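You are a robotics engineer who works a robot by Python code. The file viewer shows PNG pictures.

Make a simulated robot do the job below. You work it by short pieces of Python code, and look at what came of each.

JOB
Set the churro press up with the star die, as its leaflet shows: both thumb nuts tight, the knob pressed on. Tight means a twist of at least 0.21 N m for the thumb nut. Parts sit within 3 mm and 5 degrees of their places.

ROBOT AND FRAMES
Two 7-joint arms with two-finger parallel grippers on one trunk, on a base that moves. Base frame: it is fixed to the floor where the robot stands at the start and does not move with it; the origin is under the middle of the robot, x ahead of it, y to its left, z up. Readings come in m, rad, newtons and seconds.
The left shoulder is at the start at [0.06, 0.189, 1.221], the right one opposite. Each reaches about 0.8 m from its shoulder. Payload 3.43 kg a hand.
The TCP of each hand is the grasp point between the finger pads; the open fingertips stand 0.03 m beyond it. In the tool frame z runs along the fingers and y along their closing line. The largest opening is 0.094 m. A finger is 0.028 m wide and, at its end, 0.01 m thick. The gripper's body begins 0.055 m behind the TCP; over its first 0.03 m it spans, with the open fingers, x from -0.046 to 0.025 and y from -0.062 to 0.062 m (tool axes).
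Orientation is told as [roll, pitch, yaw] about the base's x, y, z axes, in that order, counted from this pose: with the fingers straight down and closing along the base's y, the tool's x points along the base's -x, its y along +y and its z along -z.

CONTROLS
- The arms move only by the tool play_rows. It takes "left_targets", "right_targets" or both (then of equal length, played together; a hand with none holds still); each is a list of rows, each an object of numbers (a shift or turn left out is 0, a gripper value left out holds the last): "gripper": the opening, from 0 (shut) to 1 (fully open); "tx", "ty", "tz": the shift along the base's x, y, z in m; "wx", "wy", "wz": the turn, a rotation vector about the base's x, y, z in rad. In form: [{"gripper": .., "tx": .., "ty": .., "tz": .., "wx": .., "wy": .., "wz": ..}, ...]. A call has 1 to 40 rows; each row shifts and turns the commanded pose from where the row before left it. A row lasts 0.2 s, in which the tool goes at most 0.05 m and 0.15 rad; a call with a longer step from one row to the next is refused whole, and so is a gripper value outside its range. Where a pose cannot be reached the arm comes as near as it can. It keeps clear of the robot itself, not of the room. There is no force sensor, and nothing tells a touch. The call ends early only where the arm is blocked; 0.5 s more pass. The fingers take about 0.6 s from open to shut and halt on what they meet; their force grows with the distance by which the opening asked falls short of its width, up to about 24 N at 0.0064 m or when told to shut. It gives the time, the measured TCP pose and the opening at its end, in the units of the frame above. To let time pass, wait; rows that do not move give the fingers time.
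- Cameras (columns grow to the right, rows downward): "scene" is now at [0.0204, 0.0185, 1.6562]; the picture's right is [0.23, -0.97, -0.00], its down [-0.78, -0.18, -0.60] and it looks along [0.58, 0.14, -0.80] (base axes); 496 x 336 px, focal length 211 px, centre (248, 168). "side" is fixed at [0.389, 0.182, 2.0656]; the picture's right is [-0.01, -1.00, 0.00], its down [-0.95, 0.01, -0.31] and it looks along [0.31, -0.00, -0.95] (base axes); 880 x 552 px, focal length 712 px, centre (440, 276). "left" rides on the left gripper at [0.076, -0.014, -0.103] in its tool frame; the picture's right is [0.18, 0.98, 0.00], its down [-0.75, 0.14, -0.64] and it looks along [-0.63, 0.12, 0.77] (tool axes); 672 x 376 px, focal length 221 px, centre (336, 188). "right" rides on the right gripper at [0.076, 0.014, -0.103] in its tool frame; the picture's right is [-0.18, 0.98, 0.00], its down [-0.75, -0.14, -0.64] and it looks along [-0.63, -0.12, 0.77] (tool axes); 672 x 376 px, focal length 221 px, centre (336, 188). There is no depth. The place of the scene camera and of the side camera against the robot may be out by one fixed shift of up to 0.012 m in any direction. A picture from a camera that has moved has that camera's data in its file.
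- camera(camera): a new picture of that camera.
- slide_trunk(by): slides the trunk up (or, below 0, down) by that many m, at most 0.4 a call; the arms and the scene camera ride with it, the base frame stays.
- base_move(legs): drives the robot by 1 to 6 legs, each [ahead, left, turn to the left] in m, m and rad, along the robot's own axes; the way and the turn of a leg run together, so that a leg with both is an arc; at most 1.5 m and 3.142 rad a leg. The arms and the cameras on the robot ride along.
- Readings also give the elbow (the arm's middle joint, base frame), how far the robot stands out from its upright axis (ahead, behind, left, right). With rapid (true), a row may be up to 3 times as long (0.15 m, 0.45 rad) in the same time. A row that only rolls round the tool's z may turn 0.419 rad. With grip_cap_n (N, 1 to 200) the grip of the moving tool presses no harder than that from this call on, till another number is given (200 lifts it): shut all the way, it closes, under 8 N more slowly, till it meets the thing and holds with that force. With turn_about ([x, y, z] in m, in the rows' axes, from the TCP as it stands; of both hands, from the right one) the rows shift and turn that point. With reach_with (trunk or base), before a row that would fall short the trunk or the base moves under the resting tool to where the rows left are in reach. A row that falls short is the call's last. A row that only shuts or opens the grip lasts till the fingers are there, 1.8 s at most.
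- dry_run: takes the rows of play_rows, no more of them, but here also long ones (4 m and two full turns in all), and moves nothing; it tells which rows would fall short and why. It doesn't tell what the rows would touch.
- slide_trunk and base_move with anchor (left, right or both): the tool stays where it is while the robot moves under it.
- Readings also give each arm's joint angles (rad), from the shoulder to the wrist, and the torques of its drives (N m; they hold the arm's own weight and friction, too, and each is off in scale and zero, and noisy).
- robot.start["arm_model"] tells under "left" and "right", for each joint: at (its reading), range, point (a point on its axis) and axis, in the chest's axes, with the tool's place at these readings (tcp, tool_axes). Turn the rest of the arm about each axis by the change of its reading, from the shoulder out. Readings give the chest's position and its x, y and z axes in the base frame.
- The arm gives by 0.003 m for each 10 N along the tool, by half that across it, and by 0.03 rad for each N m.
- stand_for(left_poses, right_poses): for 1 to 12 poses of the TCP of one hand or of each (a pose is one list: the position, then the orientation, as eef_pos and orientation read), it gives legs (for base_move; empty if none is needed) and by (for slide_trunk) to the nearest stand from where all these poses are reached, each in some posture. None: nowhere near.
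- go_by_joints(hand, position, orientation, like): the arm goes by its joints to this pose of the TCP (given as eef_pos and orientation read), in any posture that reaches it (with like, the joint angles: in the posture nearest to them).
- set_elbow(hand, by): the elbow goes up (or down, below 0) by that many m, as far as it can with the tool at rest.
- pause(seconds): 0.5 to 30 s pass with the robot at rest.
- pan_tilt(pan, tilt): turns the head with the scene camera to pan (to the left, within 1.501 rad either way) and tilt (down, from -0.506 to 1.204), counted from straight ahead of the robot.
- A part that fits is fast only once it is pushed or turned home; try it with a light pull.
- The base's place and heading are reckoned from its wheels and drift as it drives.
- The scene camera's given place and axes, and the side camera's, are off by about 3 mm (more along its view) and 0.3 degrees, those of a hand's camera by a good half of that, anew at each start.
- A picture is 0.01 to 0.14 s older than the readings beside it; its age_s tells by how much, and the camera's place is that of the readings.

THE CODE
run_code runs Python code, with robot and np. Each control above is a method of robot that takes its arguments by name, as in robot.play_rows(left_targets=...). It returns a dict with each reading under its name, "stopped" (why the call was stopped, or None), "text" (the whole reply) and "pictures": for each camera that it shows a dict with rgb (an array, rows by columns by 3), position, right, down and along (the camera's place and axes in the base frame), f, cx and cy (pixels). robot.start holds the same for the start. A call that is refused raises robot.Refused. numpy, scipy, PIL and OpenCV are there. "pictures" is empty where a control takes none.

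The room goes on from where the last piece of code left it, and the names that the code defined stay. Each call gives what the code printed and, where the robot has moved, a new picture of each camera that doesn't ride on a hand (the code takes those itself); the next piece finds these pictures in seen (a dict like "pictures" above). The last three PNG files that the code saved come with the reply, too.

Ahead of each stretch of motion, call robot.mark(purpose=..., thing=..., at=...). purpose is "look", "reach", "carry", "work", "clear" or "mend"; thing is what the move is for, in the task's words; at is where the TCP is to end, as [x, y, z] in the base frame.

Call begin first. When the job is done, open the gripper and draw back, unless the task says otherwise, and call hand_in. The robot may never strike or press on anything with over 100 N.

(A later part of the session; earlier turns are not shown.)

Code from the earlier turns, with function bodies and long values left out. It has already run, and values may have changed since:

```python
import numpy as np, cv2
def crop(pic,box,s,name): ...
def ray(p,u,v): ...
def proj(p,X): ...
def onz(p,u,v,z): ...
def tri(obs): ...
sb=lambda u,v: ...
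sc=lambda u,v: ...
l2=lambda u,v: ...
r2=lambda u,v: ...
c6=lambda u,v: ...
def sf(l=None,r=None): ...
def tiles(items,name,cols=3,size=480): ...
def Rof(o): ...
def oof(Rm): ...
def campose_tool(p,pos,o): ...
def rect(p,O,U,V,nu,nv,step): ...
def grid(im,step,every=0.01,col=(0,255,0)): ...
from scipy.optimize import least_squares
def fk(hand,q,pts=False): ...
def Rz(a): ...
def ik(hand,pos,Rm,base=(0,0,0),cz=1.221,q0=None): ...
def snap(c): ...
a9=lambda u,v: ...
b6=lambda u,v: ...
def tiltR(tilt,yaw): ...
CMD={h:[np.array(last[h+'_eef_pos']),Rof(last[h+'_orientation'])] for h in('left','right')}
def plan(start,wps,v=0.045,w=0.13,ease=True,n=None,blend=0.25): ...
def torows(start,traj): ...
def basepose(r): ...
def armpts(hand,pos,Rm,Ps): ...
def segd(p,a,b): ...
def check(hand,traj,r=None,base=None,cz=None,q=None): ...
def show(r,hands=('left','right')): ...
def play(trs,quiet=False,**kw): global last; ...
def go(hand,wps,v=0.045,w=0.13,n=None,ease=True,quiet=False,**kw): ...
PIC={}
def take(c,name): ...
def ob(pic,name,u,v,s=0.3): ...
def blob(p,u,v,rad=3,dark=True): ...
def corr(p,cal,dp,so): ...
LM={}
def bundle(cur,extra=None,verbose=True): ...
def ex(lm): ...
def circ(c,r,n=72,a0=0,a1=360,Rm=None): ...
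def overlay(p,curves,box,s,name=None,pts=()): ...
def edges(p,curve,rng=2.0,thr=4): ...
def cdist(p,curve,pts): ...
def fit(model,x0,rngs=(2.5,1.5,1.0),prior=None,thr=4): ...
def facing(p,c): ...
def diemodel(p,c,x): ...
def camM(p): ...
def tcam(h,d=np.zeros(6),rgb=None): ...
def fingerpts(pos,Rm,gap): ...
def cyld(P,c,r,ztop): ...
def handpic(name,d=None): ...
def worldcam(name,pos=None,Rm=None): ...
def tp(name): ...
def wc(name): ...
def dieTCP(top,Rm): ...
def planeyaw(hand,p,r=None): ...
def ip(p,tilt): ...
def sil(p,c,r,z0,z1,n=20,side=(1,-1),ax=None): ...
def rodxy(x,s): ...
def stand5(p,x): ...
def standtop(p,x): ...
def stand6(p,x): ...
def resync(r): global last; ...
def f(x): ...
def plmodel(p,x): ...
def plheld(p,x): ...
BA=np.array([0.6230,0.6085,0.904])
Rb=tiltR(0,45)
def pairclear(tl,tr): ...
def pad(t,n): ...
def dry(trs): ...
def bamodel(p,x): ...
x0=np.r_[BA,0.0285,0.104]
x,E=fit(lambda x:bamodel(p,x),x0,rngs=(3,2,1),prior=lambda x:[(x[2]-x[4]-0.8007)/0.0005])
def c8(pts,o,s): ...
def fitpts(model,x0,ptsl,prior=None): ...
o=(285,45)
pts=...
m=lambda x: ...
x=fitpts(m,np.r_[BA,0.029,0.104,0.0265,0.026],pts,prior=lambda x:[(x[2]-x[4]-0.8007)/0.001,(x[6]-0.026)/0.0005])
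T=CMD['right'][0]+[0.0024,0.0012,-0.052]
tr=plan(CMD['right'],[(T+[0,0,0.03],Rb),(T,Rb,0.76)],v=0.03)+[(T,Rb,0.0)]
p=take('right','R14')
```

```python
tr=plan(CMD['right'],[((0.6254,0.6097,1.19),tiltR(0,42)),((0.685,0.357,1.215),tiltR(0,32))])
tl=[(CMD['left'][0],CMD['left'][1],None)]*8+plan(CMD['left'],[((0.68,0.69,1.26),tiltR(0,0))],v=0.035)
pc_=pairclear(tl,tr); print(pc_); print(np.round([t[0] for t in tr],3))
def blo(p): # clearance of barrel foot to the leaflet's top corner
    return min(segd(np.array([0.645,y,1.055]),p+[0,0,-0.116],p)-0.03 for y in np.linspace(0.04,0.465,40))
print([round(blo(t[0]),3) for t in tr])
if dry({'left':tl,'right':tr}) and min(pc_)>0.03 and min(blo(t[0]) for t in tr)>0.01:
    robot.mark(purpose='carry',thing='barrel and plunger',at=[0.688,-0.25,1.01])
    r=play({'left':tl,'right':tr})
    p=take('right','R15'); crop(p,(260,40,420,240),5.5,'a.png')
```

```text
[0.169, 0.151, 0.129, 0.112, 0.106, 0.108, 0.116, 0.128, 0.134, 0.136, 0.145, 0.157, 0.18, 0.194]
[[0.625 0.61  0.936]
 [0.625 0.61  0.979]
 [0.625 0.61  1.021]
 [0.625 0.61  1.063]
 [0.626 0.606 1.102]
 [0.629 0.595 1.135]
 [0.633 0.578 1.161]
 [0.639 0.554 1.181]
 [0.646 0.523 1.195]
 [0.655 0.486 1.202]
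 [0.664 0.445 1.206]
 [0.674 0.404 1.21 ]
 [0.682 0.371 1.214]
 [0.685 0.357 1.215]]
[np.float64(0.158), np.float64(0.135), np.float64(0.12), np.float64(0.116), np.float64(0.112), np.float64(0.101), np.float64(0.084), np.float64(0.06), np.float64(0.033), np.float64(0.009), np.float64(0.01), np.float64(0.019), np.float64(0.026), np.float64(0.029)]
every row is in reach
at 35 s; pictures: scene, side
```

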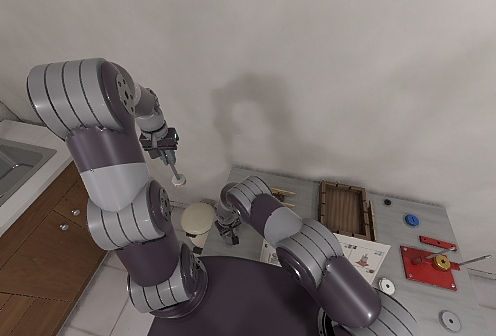

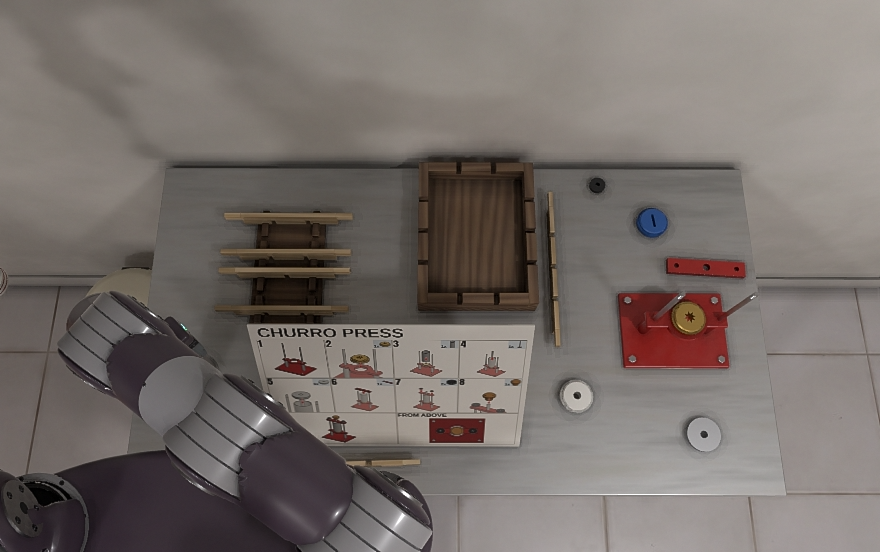

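```python
print(tri([(wc('R10'),457,91.5),(wc('L10'),231,18.5)]))
tr=plan(CMD['right'],[((0.6254,0.6097,1.215),tiltR(0,42)),((0.685,0.357,1.23),tiltR(0,32))])
pc_=pairclear(tl,tr); print(pc_); print([round(float(blo(t[0])),3) for t in tr])
if dry({'left':tl,'right':tr}) and min(pc_)>0.03 and min(blo(t[0]) for t in tr)>0.015:
    robot.mark(purpose='carry',thing='barrel and plunger',at=[0.688,-0.25,1.01])
    r=play({'left':tl,'right':tr})
    r=robot.base_move(legs=[[0.057,-0.531,-0.196]]); resync(r); STAND=3; show(r)
    p=take('right','R16'); crop(p,(0,0,672,376),2,'a.png')
    p=take('left','L16'); crop(p,(0,0,672,376),2,'b.png')
```

```text
(array([0.644 , 0.4604, 1.0582]), [[-0.2, 0.5], [0.1, -0.5]])
[0.169, 0.149, 0.127, 0.11, 0.1, 0.101, 0.106, 0.117, 0.128, 0.13, 0.141, 0.155, 0.179, 0.194]
[0.158, 0.133, 0.119, 0.116, 0.114, 0.106, 0.09, 0.07, 0.048, 0.028, 0.027, 0.033, 0.039, 0.041]
every row is in reach
left [0.6782, 0.6869, 1.2618] [0.003, 0.007, 0.003] gap 0.0116 
  q [0.188, 0.234, 0.037, 2.138, -0.003, 0.737, -0.171] tq [0.31, -6.7, -6.07, -3.51, 0.01, 0.12, 0.08] elb [0.4716, 0.649, 1.6496]
  cmd [0.68 0.69 1.26] [0. 0. 0.]  diff [-0.0018 -0.0031  0.0018] [0.003 0.007 0.003]
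right [0.6837, 0.3531, 1.2301] [0.002, -0.001, 0.555] gap 0.0571 
  q [-0.314, 0.258, 0.22, 1.997, 0.002, 0.663, -0.253] tq [-0.36, -12.48, -9.51, -4.98, -0.03, -0.01, -0.04] elb [0.4957, 0.2959, 1.6269]
  cmd [0.685 0.357 1.23 ] [0.     0.     0.5585]  diff [-0.0013 -0.0039  0.0001] [ 0.0022  0.0002 -0.0035]
t 38.5 stopped None base [0.3013, 0.4436, -0.013] chest [0.301, 0.4431, 1.3495]
left [0.7155, 0.074, 1.2603] [0.002, 0.006, -0.203] gap 0.0116 
  q [0.187, 0.236, 0.037, 2.138, -0.005, 0.735, -0.169] tq [0.48, -6.93, -6.05, -3.39, 0.12, 0.12, 0.03] elb [0.5075, 0.0801, 1.6485]
  cmd [0.7155 0.074  1.2603] [ 0.002  0.006 -0.203]  diff [0. 0. 0.] [0. 0. 0.]
right [0.6537, -0.252, 1.2283] [0.001, -0.002, 0.345] gap 0.0571 
  q [-0.314, 0.258, 0.22, 1.997, 0.002, 0.663, -0.253] tq [-0.27, -13.12, -9.19, -4.61, 0.01, -0.08, -0.03] elb [0.4564, -0.2698, 1.6259]
  cmd [ 0.6537 -0.252   1.2283] [ 0.001 -0.002  0.345]  diff [0. 0. 0.] [0. 0. 0.]
t 42.2 stopped None base [0.2964, -0.0878, -0.224] chest [0.2982, -0.0868, 1.3486]
at 42 s; pictures: scene, side, a.png, b.png
```

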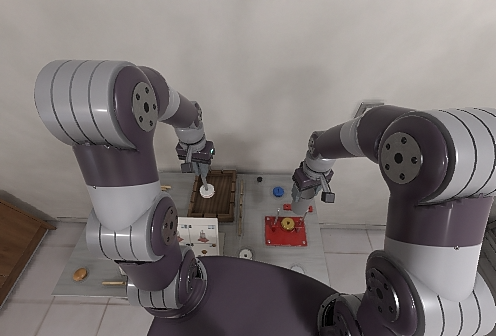

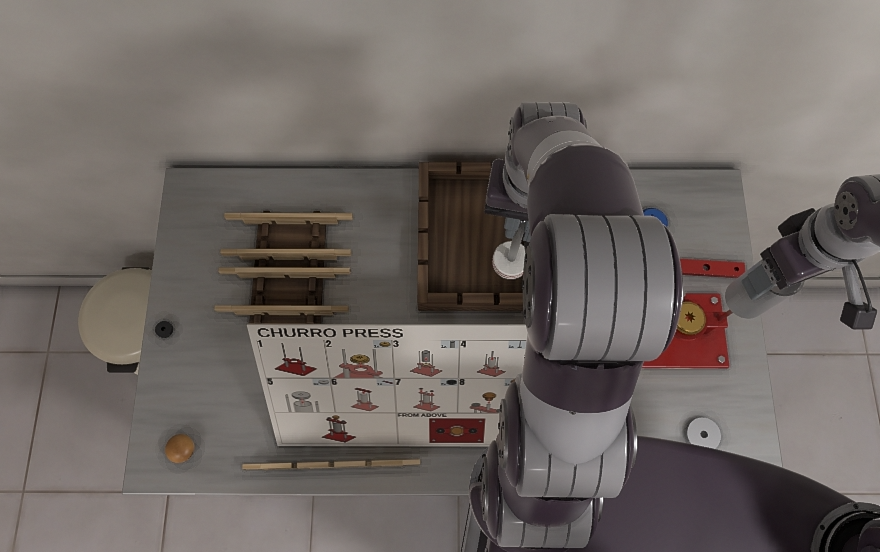

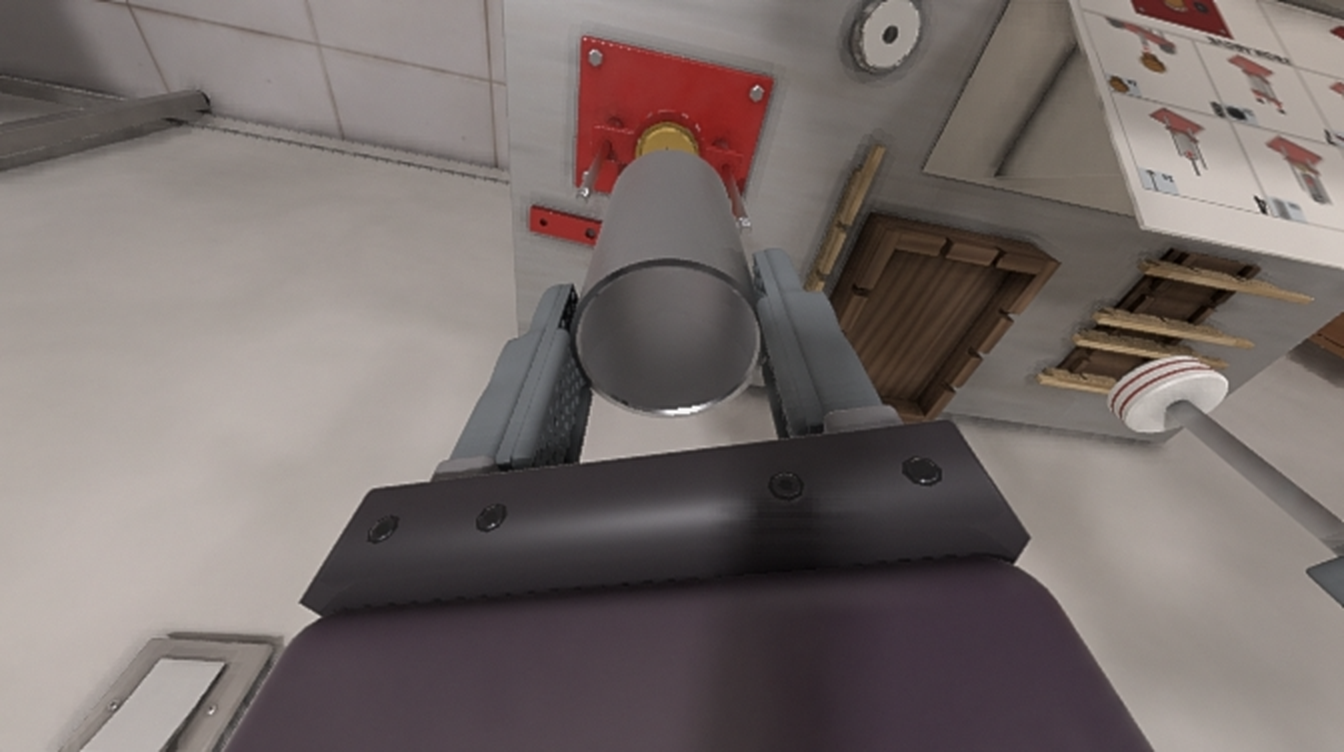

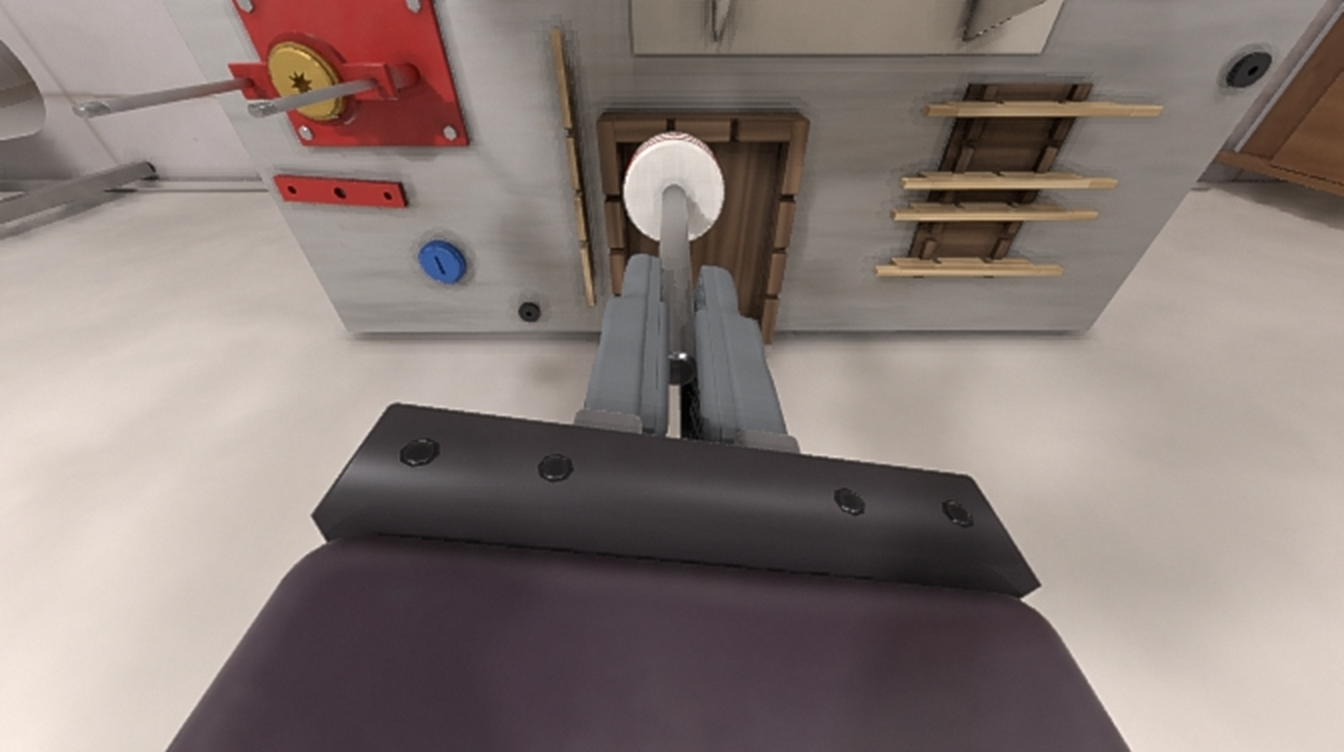

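```python
def cylmodel(p,top,ax,r,h):
    """top centre, axis direction (down), returns foot arc, silhouettes"""
    ax=np.array(ax)/np.linalg.norm(ax); d=p['position']-top; e1=d-ax*(d@ax); D=np.linalg.norm(e1); e1/=D; e2=np.cross(ax,e1); Rm=np.array([e1,e2,ax]).T; b=np.arccos(r/D)
    def line(s,t0,t1): return np.array([top+ax*t+r*(np.cos(b)*e1+s*np.sin(b)*e2) for t in np.linspace(t0,t1,20)])
    return Rm,line,np.degrees(b)
def barheld(p,x,h=None):
    top=np.array(x[:3]); ax=np.array([x[3],x[4],1.0]); Rm,line,b=cylmodel(p,top,ax,0.029,x[5]); ax=Rm[:,2]
    return [(p,circ(top+ax*x[5],0.029,40,-b,b,Rm)),(p,line(1,0.04,0.1)),(p,line(-1,0.04,0.1)),(p,circ(top,0.029,30,-45,45,Rm)),(p,circ(top,0.029,20,135,160,Rm)),(p,circ(top,0.029,20,200,225,Rm))]
hp=handpic('R16'); x0=np.r_[0,0,0.004,0,0,0.11]
overlay(hp,[c for _,c in barheld(hp,x0)],(275,50,395,220),6,'a.png')
xb,E=fit(lambda x:barheld(hp,x),x0,rngs=(2,1.5,1),prior=lambda x:[(x[5]-0.11)/0.002,x[3]/0.01])
overlay(hp,[c for _,c in barheld(hp,xb)],(275,50,395,220),6,'b.png',np.vstack(E))
tiles([(PIC['R16'],(298,29),12),(PIC['R16'],(378,46),12),(PIC['R16'],(272,111),12),(PIC['L16'],(151,41),20),(PIC['L16'],(146,94),12),(PIC['L16'],(225,66),12)],'c.png')
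```

```text
fit [-0.0017 -0.0006  0.006   0.0241  0.0017  0.1044] sd mm [0.07 0.01 0.12 1.38 0.64 0.72] rms px [(39, 0.16), (18, 0.4), (16, 0.43), (29, 0.1), (15, 0.34), (20, 0.2)]
at 42 s; pictures: a.png, b.png, c.png
```

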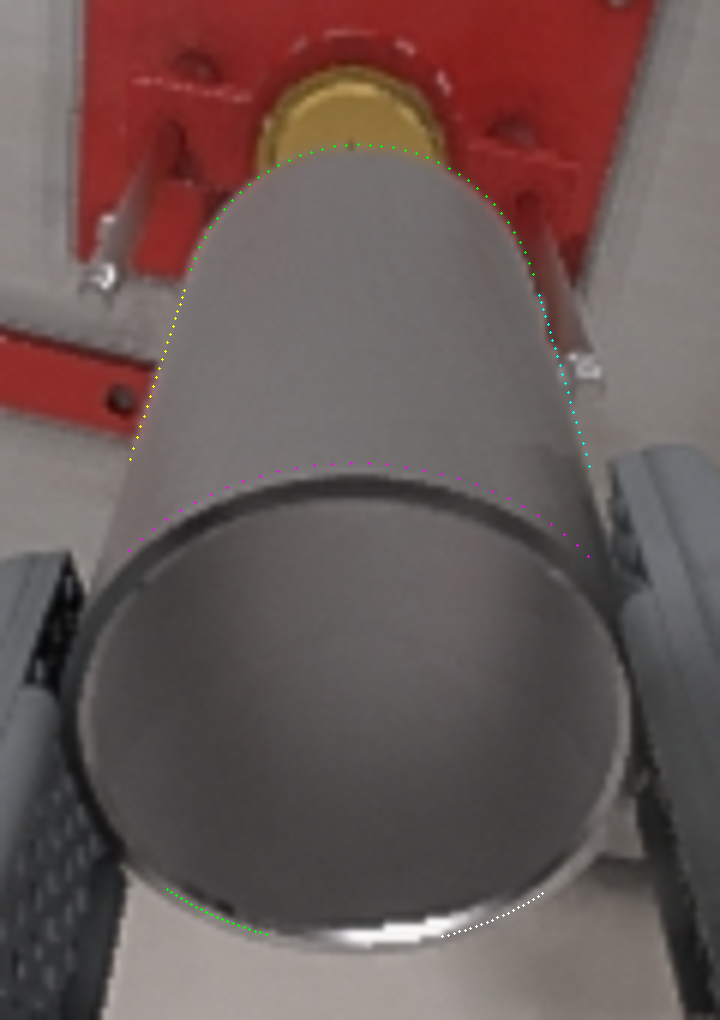

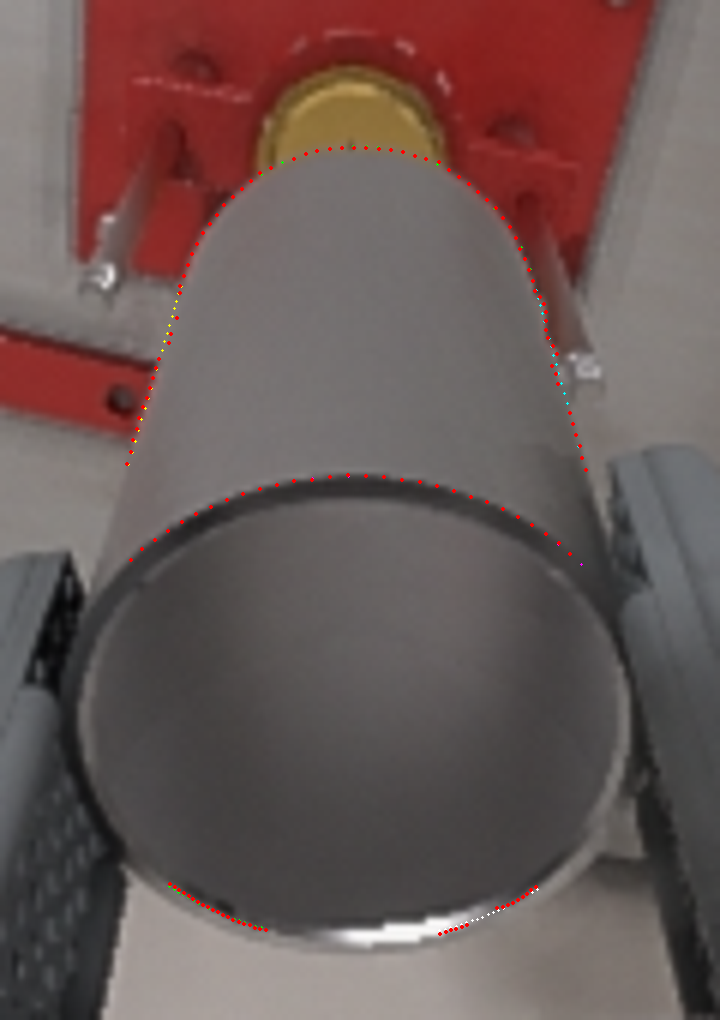

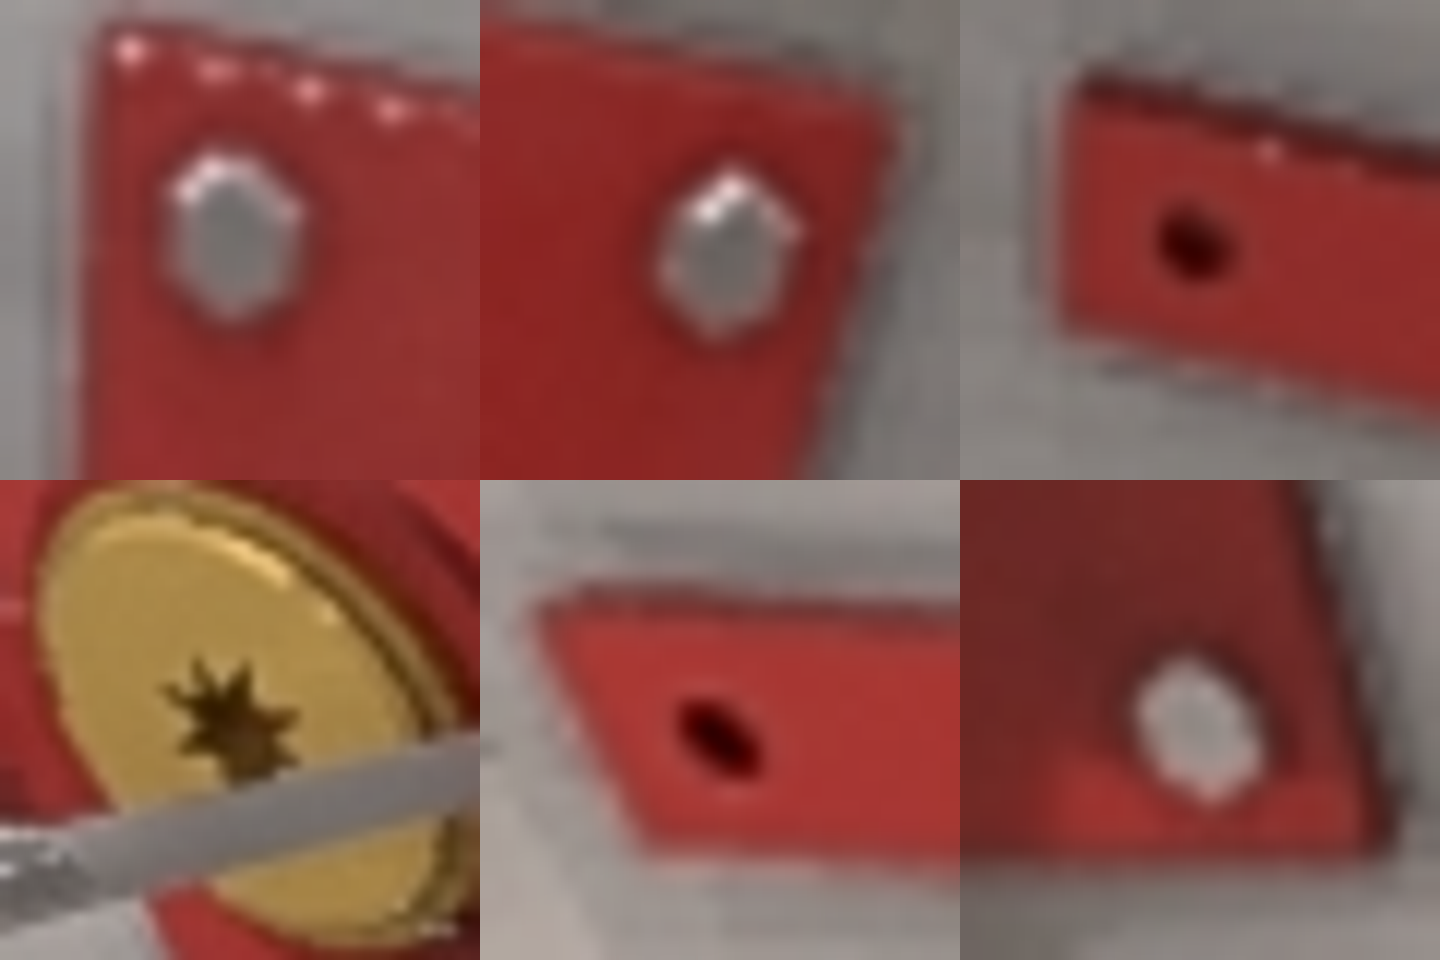

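```python
def barheld(p,x):
    top=np.array(x[:3]); ax=np.array([x[3],x[4],1.0]); Rm,line,b=cylmodel(p,top,ax,0.029,x[5]); ax=Rm[:,2]
    return [(p,circ(top+ax*x[5],0.029,40,-b,b,Rm)),(p,line(1,0.04,0.1)),(p,line(-1,0.04,0.1)),(p,circ(top,0.029,30,-45,45,Rm))]
xb,E=fit(lambda x:barheld(hp,x),np.r_[-0.001,-0.0005,0.004,0,0,0.11],rngs=(1.5,1),prior=lambda x:[(x[5]-0.11)/0.002,x[3]/0.003])
print('L',onz(wc('L16'),150.3,41.2,0.901))
p=wc('R16')
def dienear(p,c):
    c=np.array(c); a=facing(p,c)
    return [(p,circ(c+[0,0,-0.0149],0.029,30,a-60,a+60))]
print('bolts',onz(p,297.6,29.15,0.8125),onz(p,378.25,47.1,0.8125),'was',LM['boltFR'],LM['boltFL'])
x,E=fit(lambda x:dienear(p,[x[0],x[1],0.901]),[0.688,-0.25],rngs=(3,2,1))
D0=np.r_[x,0.901]
Rb=tiltR(0,20)
FOOT=xb[:3]+np.array([xb[3],xb[4],1])*xb[5]; print('foot in tool',FOOT)
T=D0+[0,0,0.02]-Rb@FOOT
tr=plan(CMD['right'],[((T[0]-0.003,T[1],1.17),Rb),(T,Rb)],v=0.04)
if dry({'right':tr}) and np.linalg.norm(D0[:2]-[0.688,-0.25])<0.008:
    r=play({'right':tr})
    p=take('right','R17'); crop(p,(255,30,415,150),9,'a.png')
    p=take('left','L17'); crop(p,(0,0,240,110),6,'b.png')
```

```text
fit [-0.0006 -0.0003  0.0031  0.0088 -0.0012  0.1091] sd mm [0.05 0.05 0.14 1.69 0.82 0.86] rms px [(38, 0.15), (19, 0.43), (18, 0.49), (29, 0.11)]
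L [ 0.6826 -0.2492  0.901 ]
bolts [ 0.6273 -0.3299  0.8125] [ 0.6306 -0.1698  0.8125] was [ 0.6322 -0.329   0.813 ] [ 0.6356 -0.1689  0.813 ]
fit [ 0.6895 -0.2504] sd mm [0.15 0.28] rms px [(26, 0.29)]
foot in tool [ 0.0004 -0.0005  0.1122]
every row is in reach
right [0.6903, -0.25, 1.0331] [-0.001, -0.002, 0.345] gap 0.0571 
  q [-0.309, 0.773, 0.4, 1.7, 0.003, 0.262, -0.26] tq [-0.44, -17.44, -9.68, -3.27, 0.07, 0.03, 0.0] elb [0.5825, -0.2618, 1.4908]
  cmd [ 0.6897 -0.2499  1.0332] [0.     0.     0.3491]  diff [ 0.0006 -0.0001 -0.0001] [-0.0003 -0.0022 -0.0041]
t 44.1 stopped None base [0.2964, -0.0877, -0.224] chest [0.2984, -0.0863, 1.3486]
at 44 s; pictures: scene, side, a.png, b.png
```

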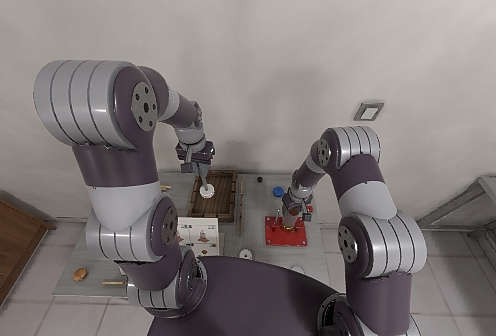

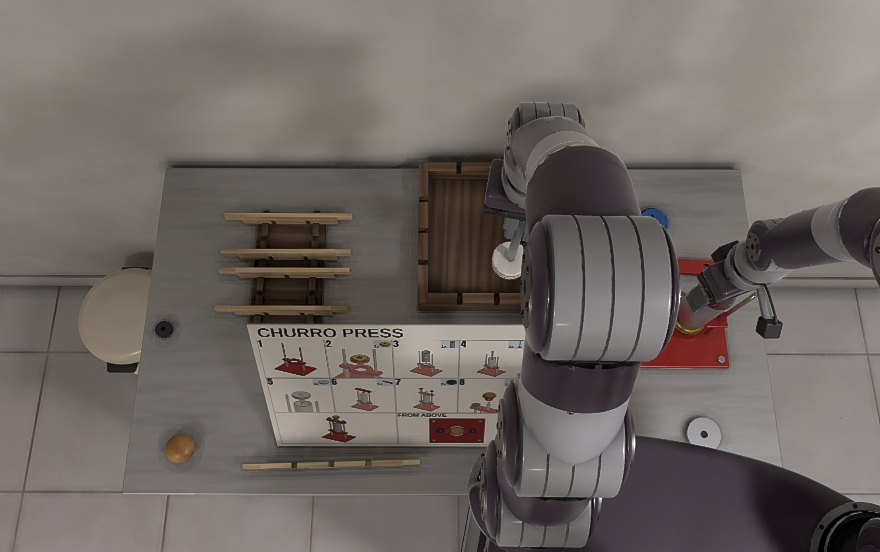

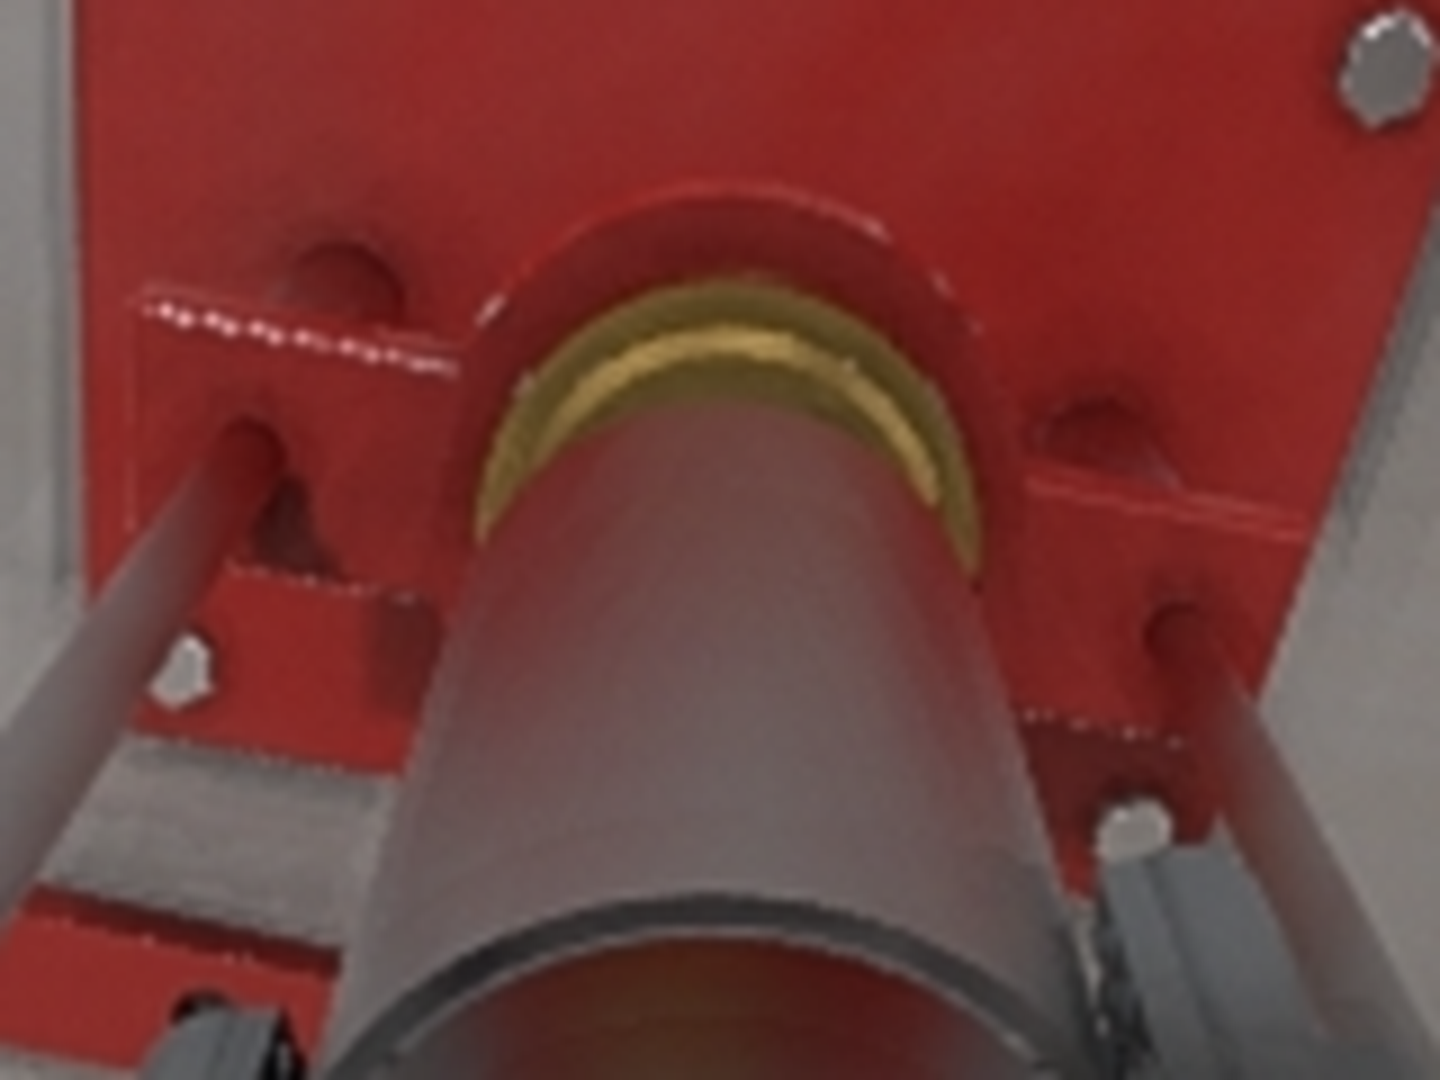

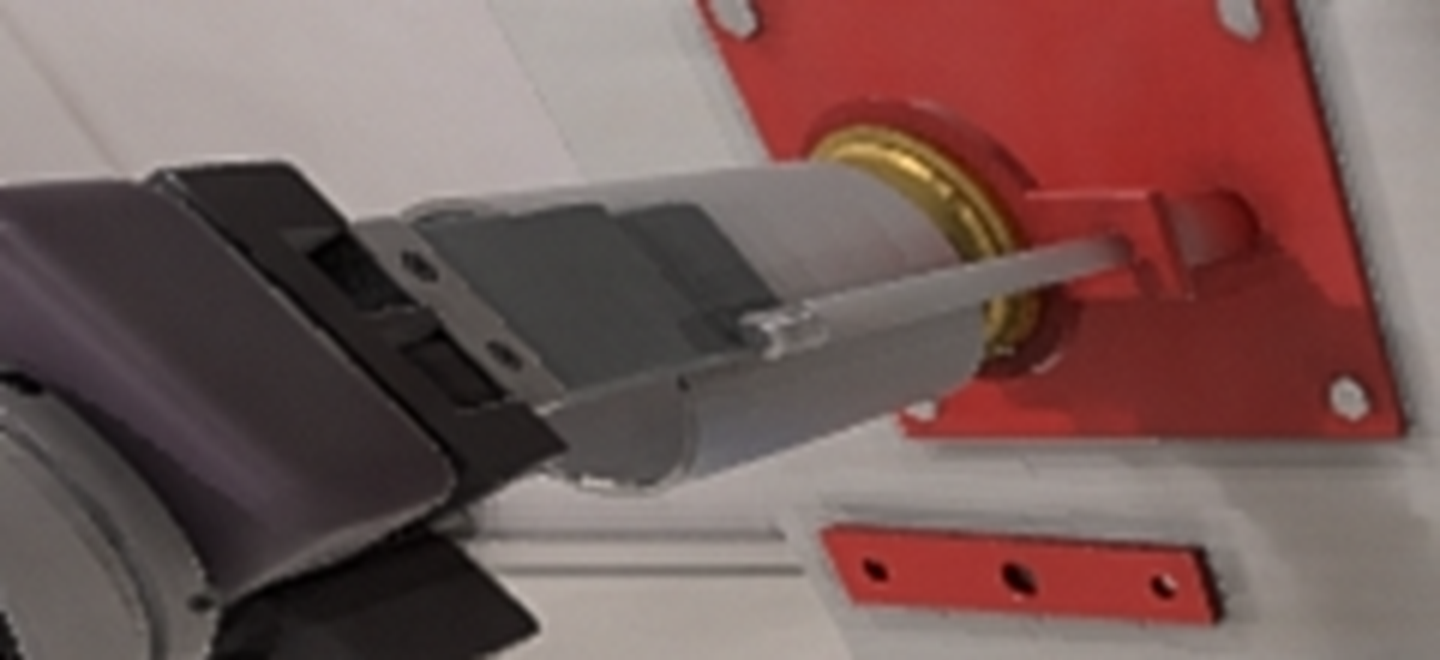

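```python
p=wc('R17'); pl=wc('L17'); pos,Rm=tp('R17')
def footarc(p,c,w=60):
    a=facing(p,c); return [(p,circ(c,0.029,40,a-w,a+w))]
def rodsil(p,c,yaw,z0,z1):
    o=[]
    for s in(1,-1): o+=sil(p,np.array(c[:2])+s*0.056*np.array([-np.sin(yaw),np.cos(yaw)]),0.004,z0,z1,20)
    return o
xd,E=fit(lambda x:footarc(p,[x[0],x[1],0.886],70),[0.6835,-0.2505],rngs=(2,1.5,1))
F=pos+Rm@FOOT
xf,E2=fit(lambda x:footarc(p,[x[0],x[1],F[2]],60),F[:2],rngs=(1.5,1))
xr,E3=fit(lambda x:rodsil(p,x,x[2],0.92,0.98),np.r_[xd,-0.016],rngs=(1.5,1))
overlay(p,[c for _,c in footarc(p,[*xd,0.886],70)+footarc(p,[*xf,F[2]])+rodsil(p,xr,xr[2],0.92,0.98)],(255,30,415,150),9,'a.png',np.vstack(E+E2+E3))
print('right: die-foot',xd-xf,'rods-foot',xr[:2]-xf)
xdl,E=fit(lambda x:footarc(pl,[x[0],x[1],0.886],70),[0.6826,-0.2492],rngs=(2,1.5,1))
xfl,E2=fit(lambda x:footarc(pl,[x[0],x[1],F[2]],80)+sil(pl,x,0.029,F[2],F[2]+0.05),xdl+xf-xd,rngs=(2,1.5,1))
overlay(pl,[c for _,c in footarc(pl,[*xdl,0.886],70)+footarc(pl,[*xfl,F[2]],80)+sil(pl,xfl,0.029,F[2],F[2]+0.05)],(100,0,200,90),12,'b.png',np.vstack(E+E2))
print('left: die-foot',xdl-xfl)
```

```text
fit [ 0.686  -0.2503] sd mm [0.08 0.13] rms px [(39, 0.42)]
fit [ 0.6905 -0.2507] sd mm [0.06 0.11] rms px [(34, 0.22)]
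fit [ 0.6853 -0.2504 -0.0252] sd mm [ 0.19  0.54 12.95] rms px [(15, 0.51), (20, 0.16), (19, 0.41), (19, 0.17)]
right: die-foot [-0.0045  0.0004] rods-foot [-0.0052  0.0003]
fit [ 0.6874 -0.2515] sd mm [0.01 0.23] rms px [(37, 0.49)]
fit [ 0.6909 -0.2476] sd mm [0.08 0.13] rms px [(33, 0.13), (20, 0.37), (19, 0.28)]
left: die-foot [-0.0036 -0.0039]
at 44 s; pictures: a.png, b.png
```

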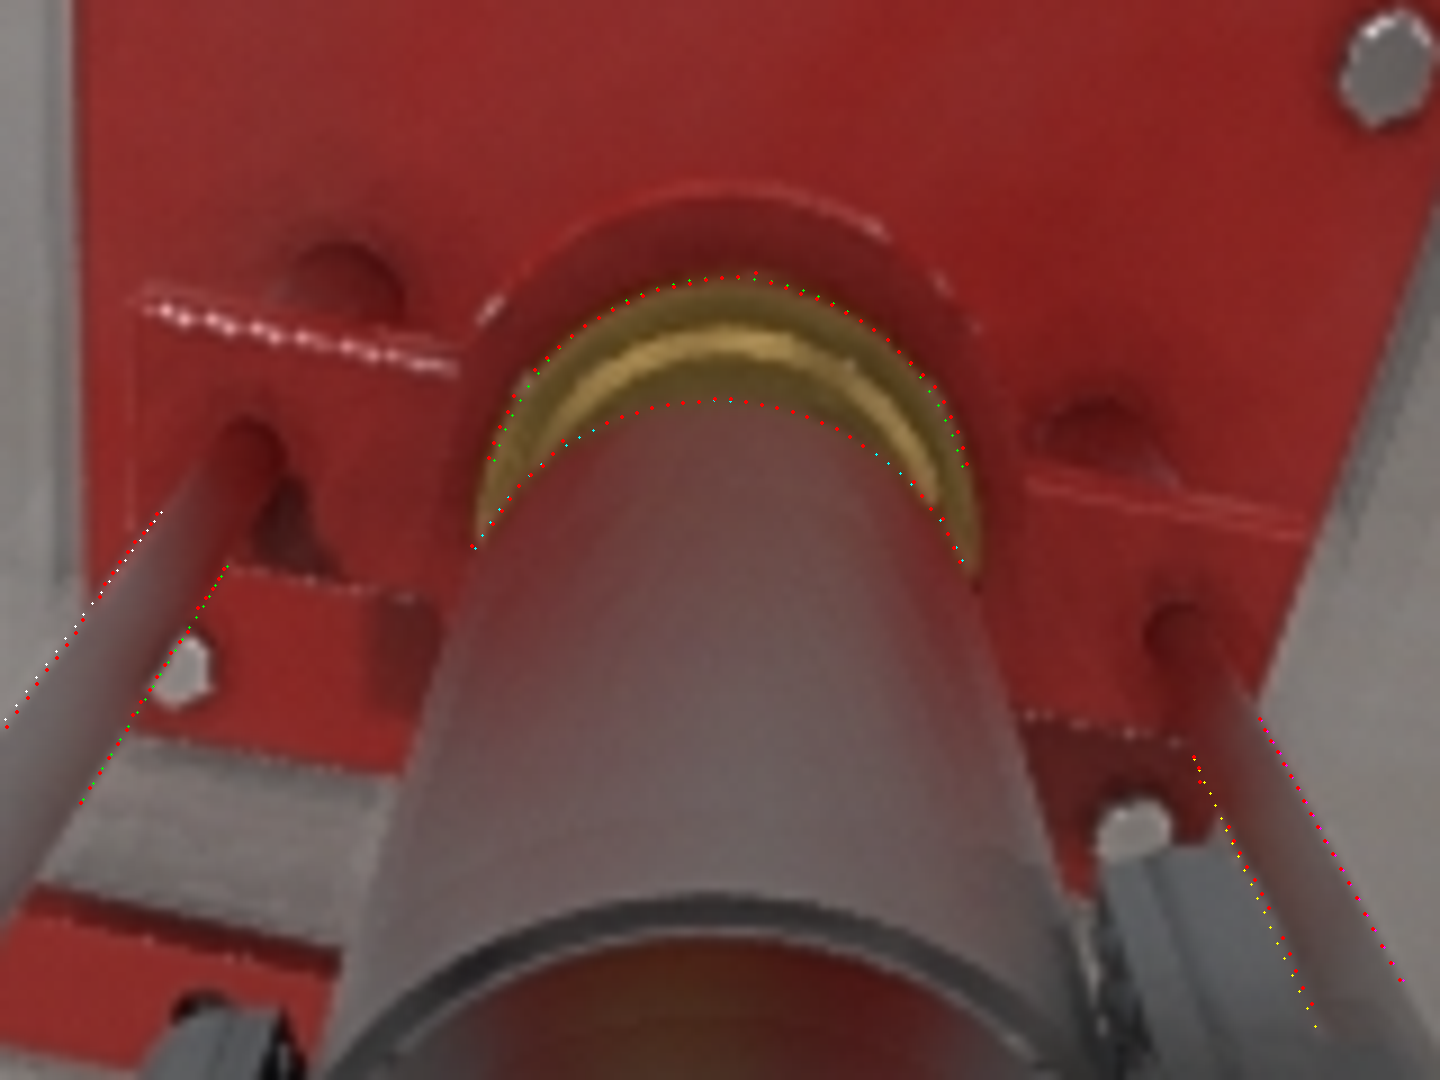

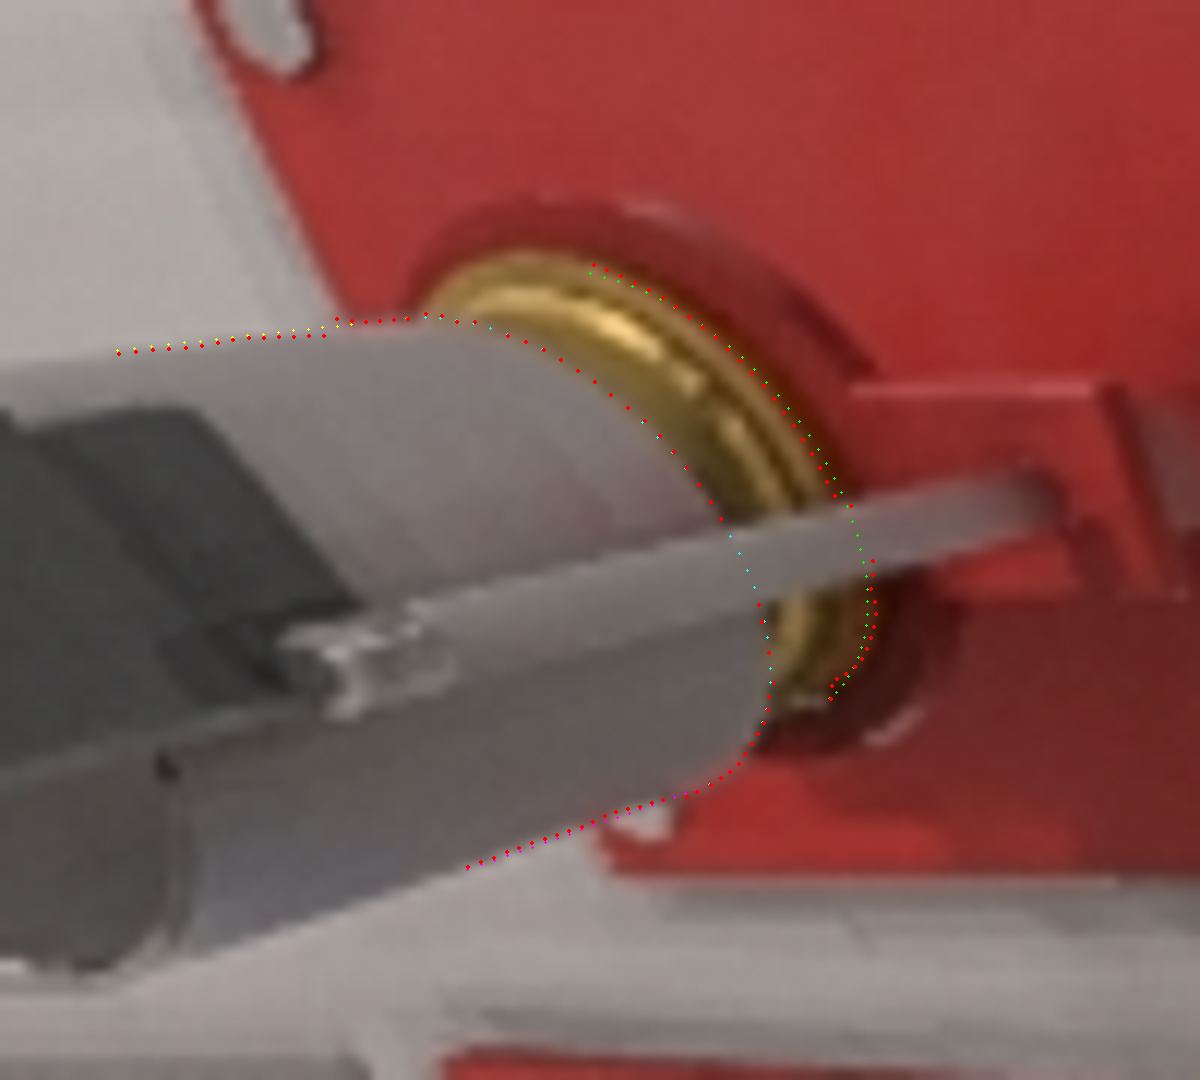

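```python
T=CMD['right'][0]+[-0.0048,0.0004,-0.016]
r=go('right',[(T,Rb)],n=3)
take('right','R18'); take('left','L18')
p=wc('R18'); pos,Rm=tp('R18'); F=pos+Rm@FOOT
xd,E=fit(lambda x:footarc(p,[x[0],x[1],0.886],55),[0.6858,-0.2505],rngs=(1.5,1))
xf,E2=fit(lambda x:footarc(p,[x[0],x[1],F[2]],55),F[:2],rngs=(1.5,1))
xr,E3=fit(lambda x:rodsil(p,x,x[2],0.92,0.965),np.r_[xd,-0.02],rngs=(1.5,1),prior=lambda x:(x[2]+0.018)/0.005)
overlay(p,[c for _,c in footarc(p,[*xd,0.886],55)+footarc(p,[*xf,F[2]],55)+rodsil(p,xr,xr[2],0.92,0.965)],(255,40,415,150),9,'a.png',np.vstack(E+E2+E3))
print('right: die-foot',xd-xf,'rods-foot',xr[:2]-xf,F)
crop(PIC['L18'],(100,0,200,90),12,'b.png')
```

```text
right [0.6863, -0.2483, 1.0187] [-0.001, -0.002, 0.345] gap 0.0571 
  q [-0.312, 0.803, 0.417, 1.691, 0.003, 0.227, -0.257] tq [0.02, -16.69, -9.18, -3.05, 0.05, -0.03, -0.06] elb [0.588, -0.2563, 1.4802]
  cmd [ 0.6849 -0.2495  1.0172] [0.     0.     0.3491]  diff [0.0014 0.0012 0.0015] [-0.0003 -0.0022 -0.0041]
t 45.3 stopped None base [0.2964, -0.0877, -0.224] chest [0.2985, -0.0863, 1.3486]
fit [ 0.6871 -0.2499] sd mm [0.06 0.11] rms px [(40, 0.18)]
fit [ 0.6867 -0.2488] sd mm [0.06 0.1 ] rms px [(36, 0.19)]
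fit [ 0.6863 -0.2505 -0.013 ] sd mm [0.12 0.3  7.44] rms px [(20, 0.04), (18, 0.37), (20, 0.16)]
right: die-foot [ 0.0004 -0.0011] rods-foot [-0.0004 -0.0017] [ 0.6864 -0.2489  0.9065]
at 45 s; pictures: scene, side, a.png, b.png
```

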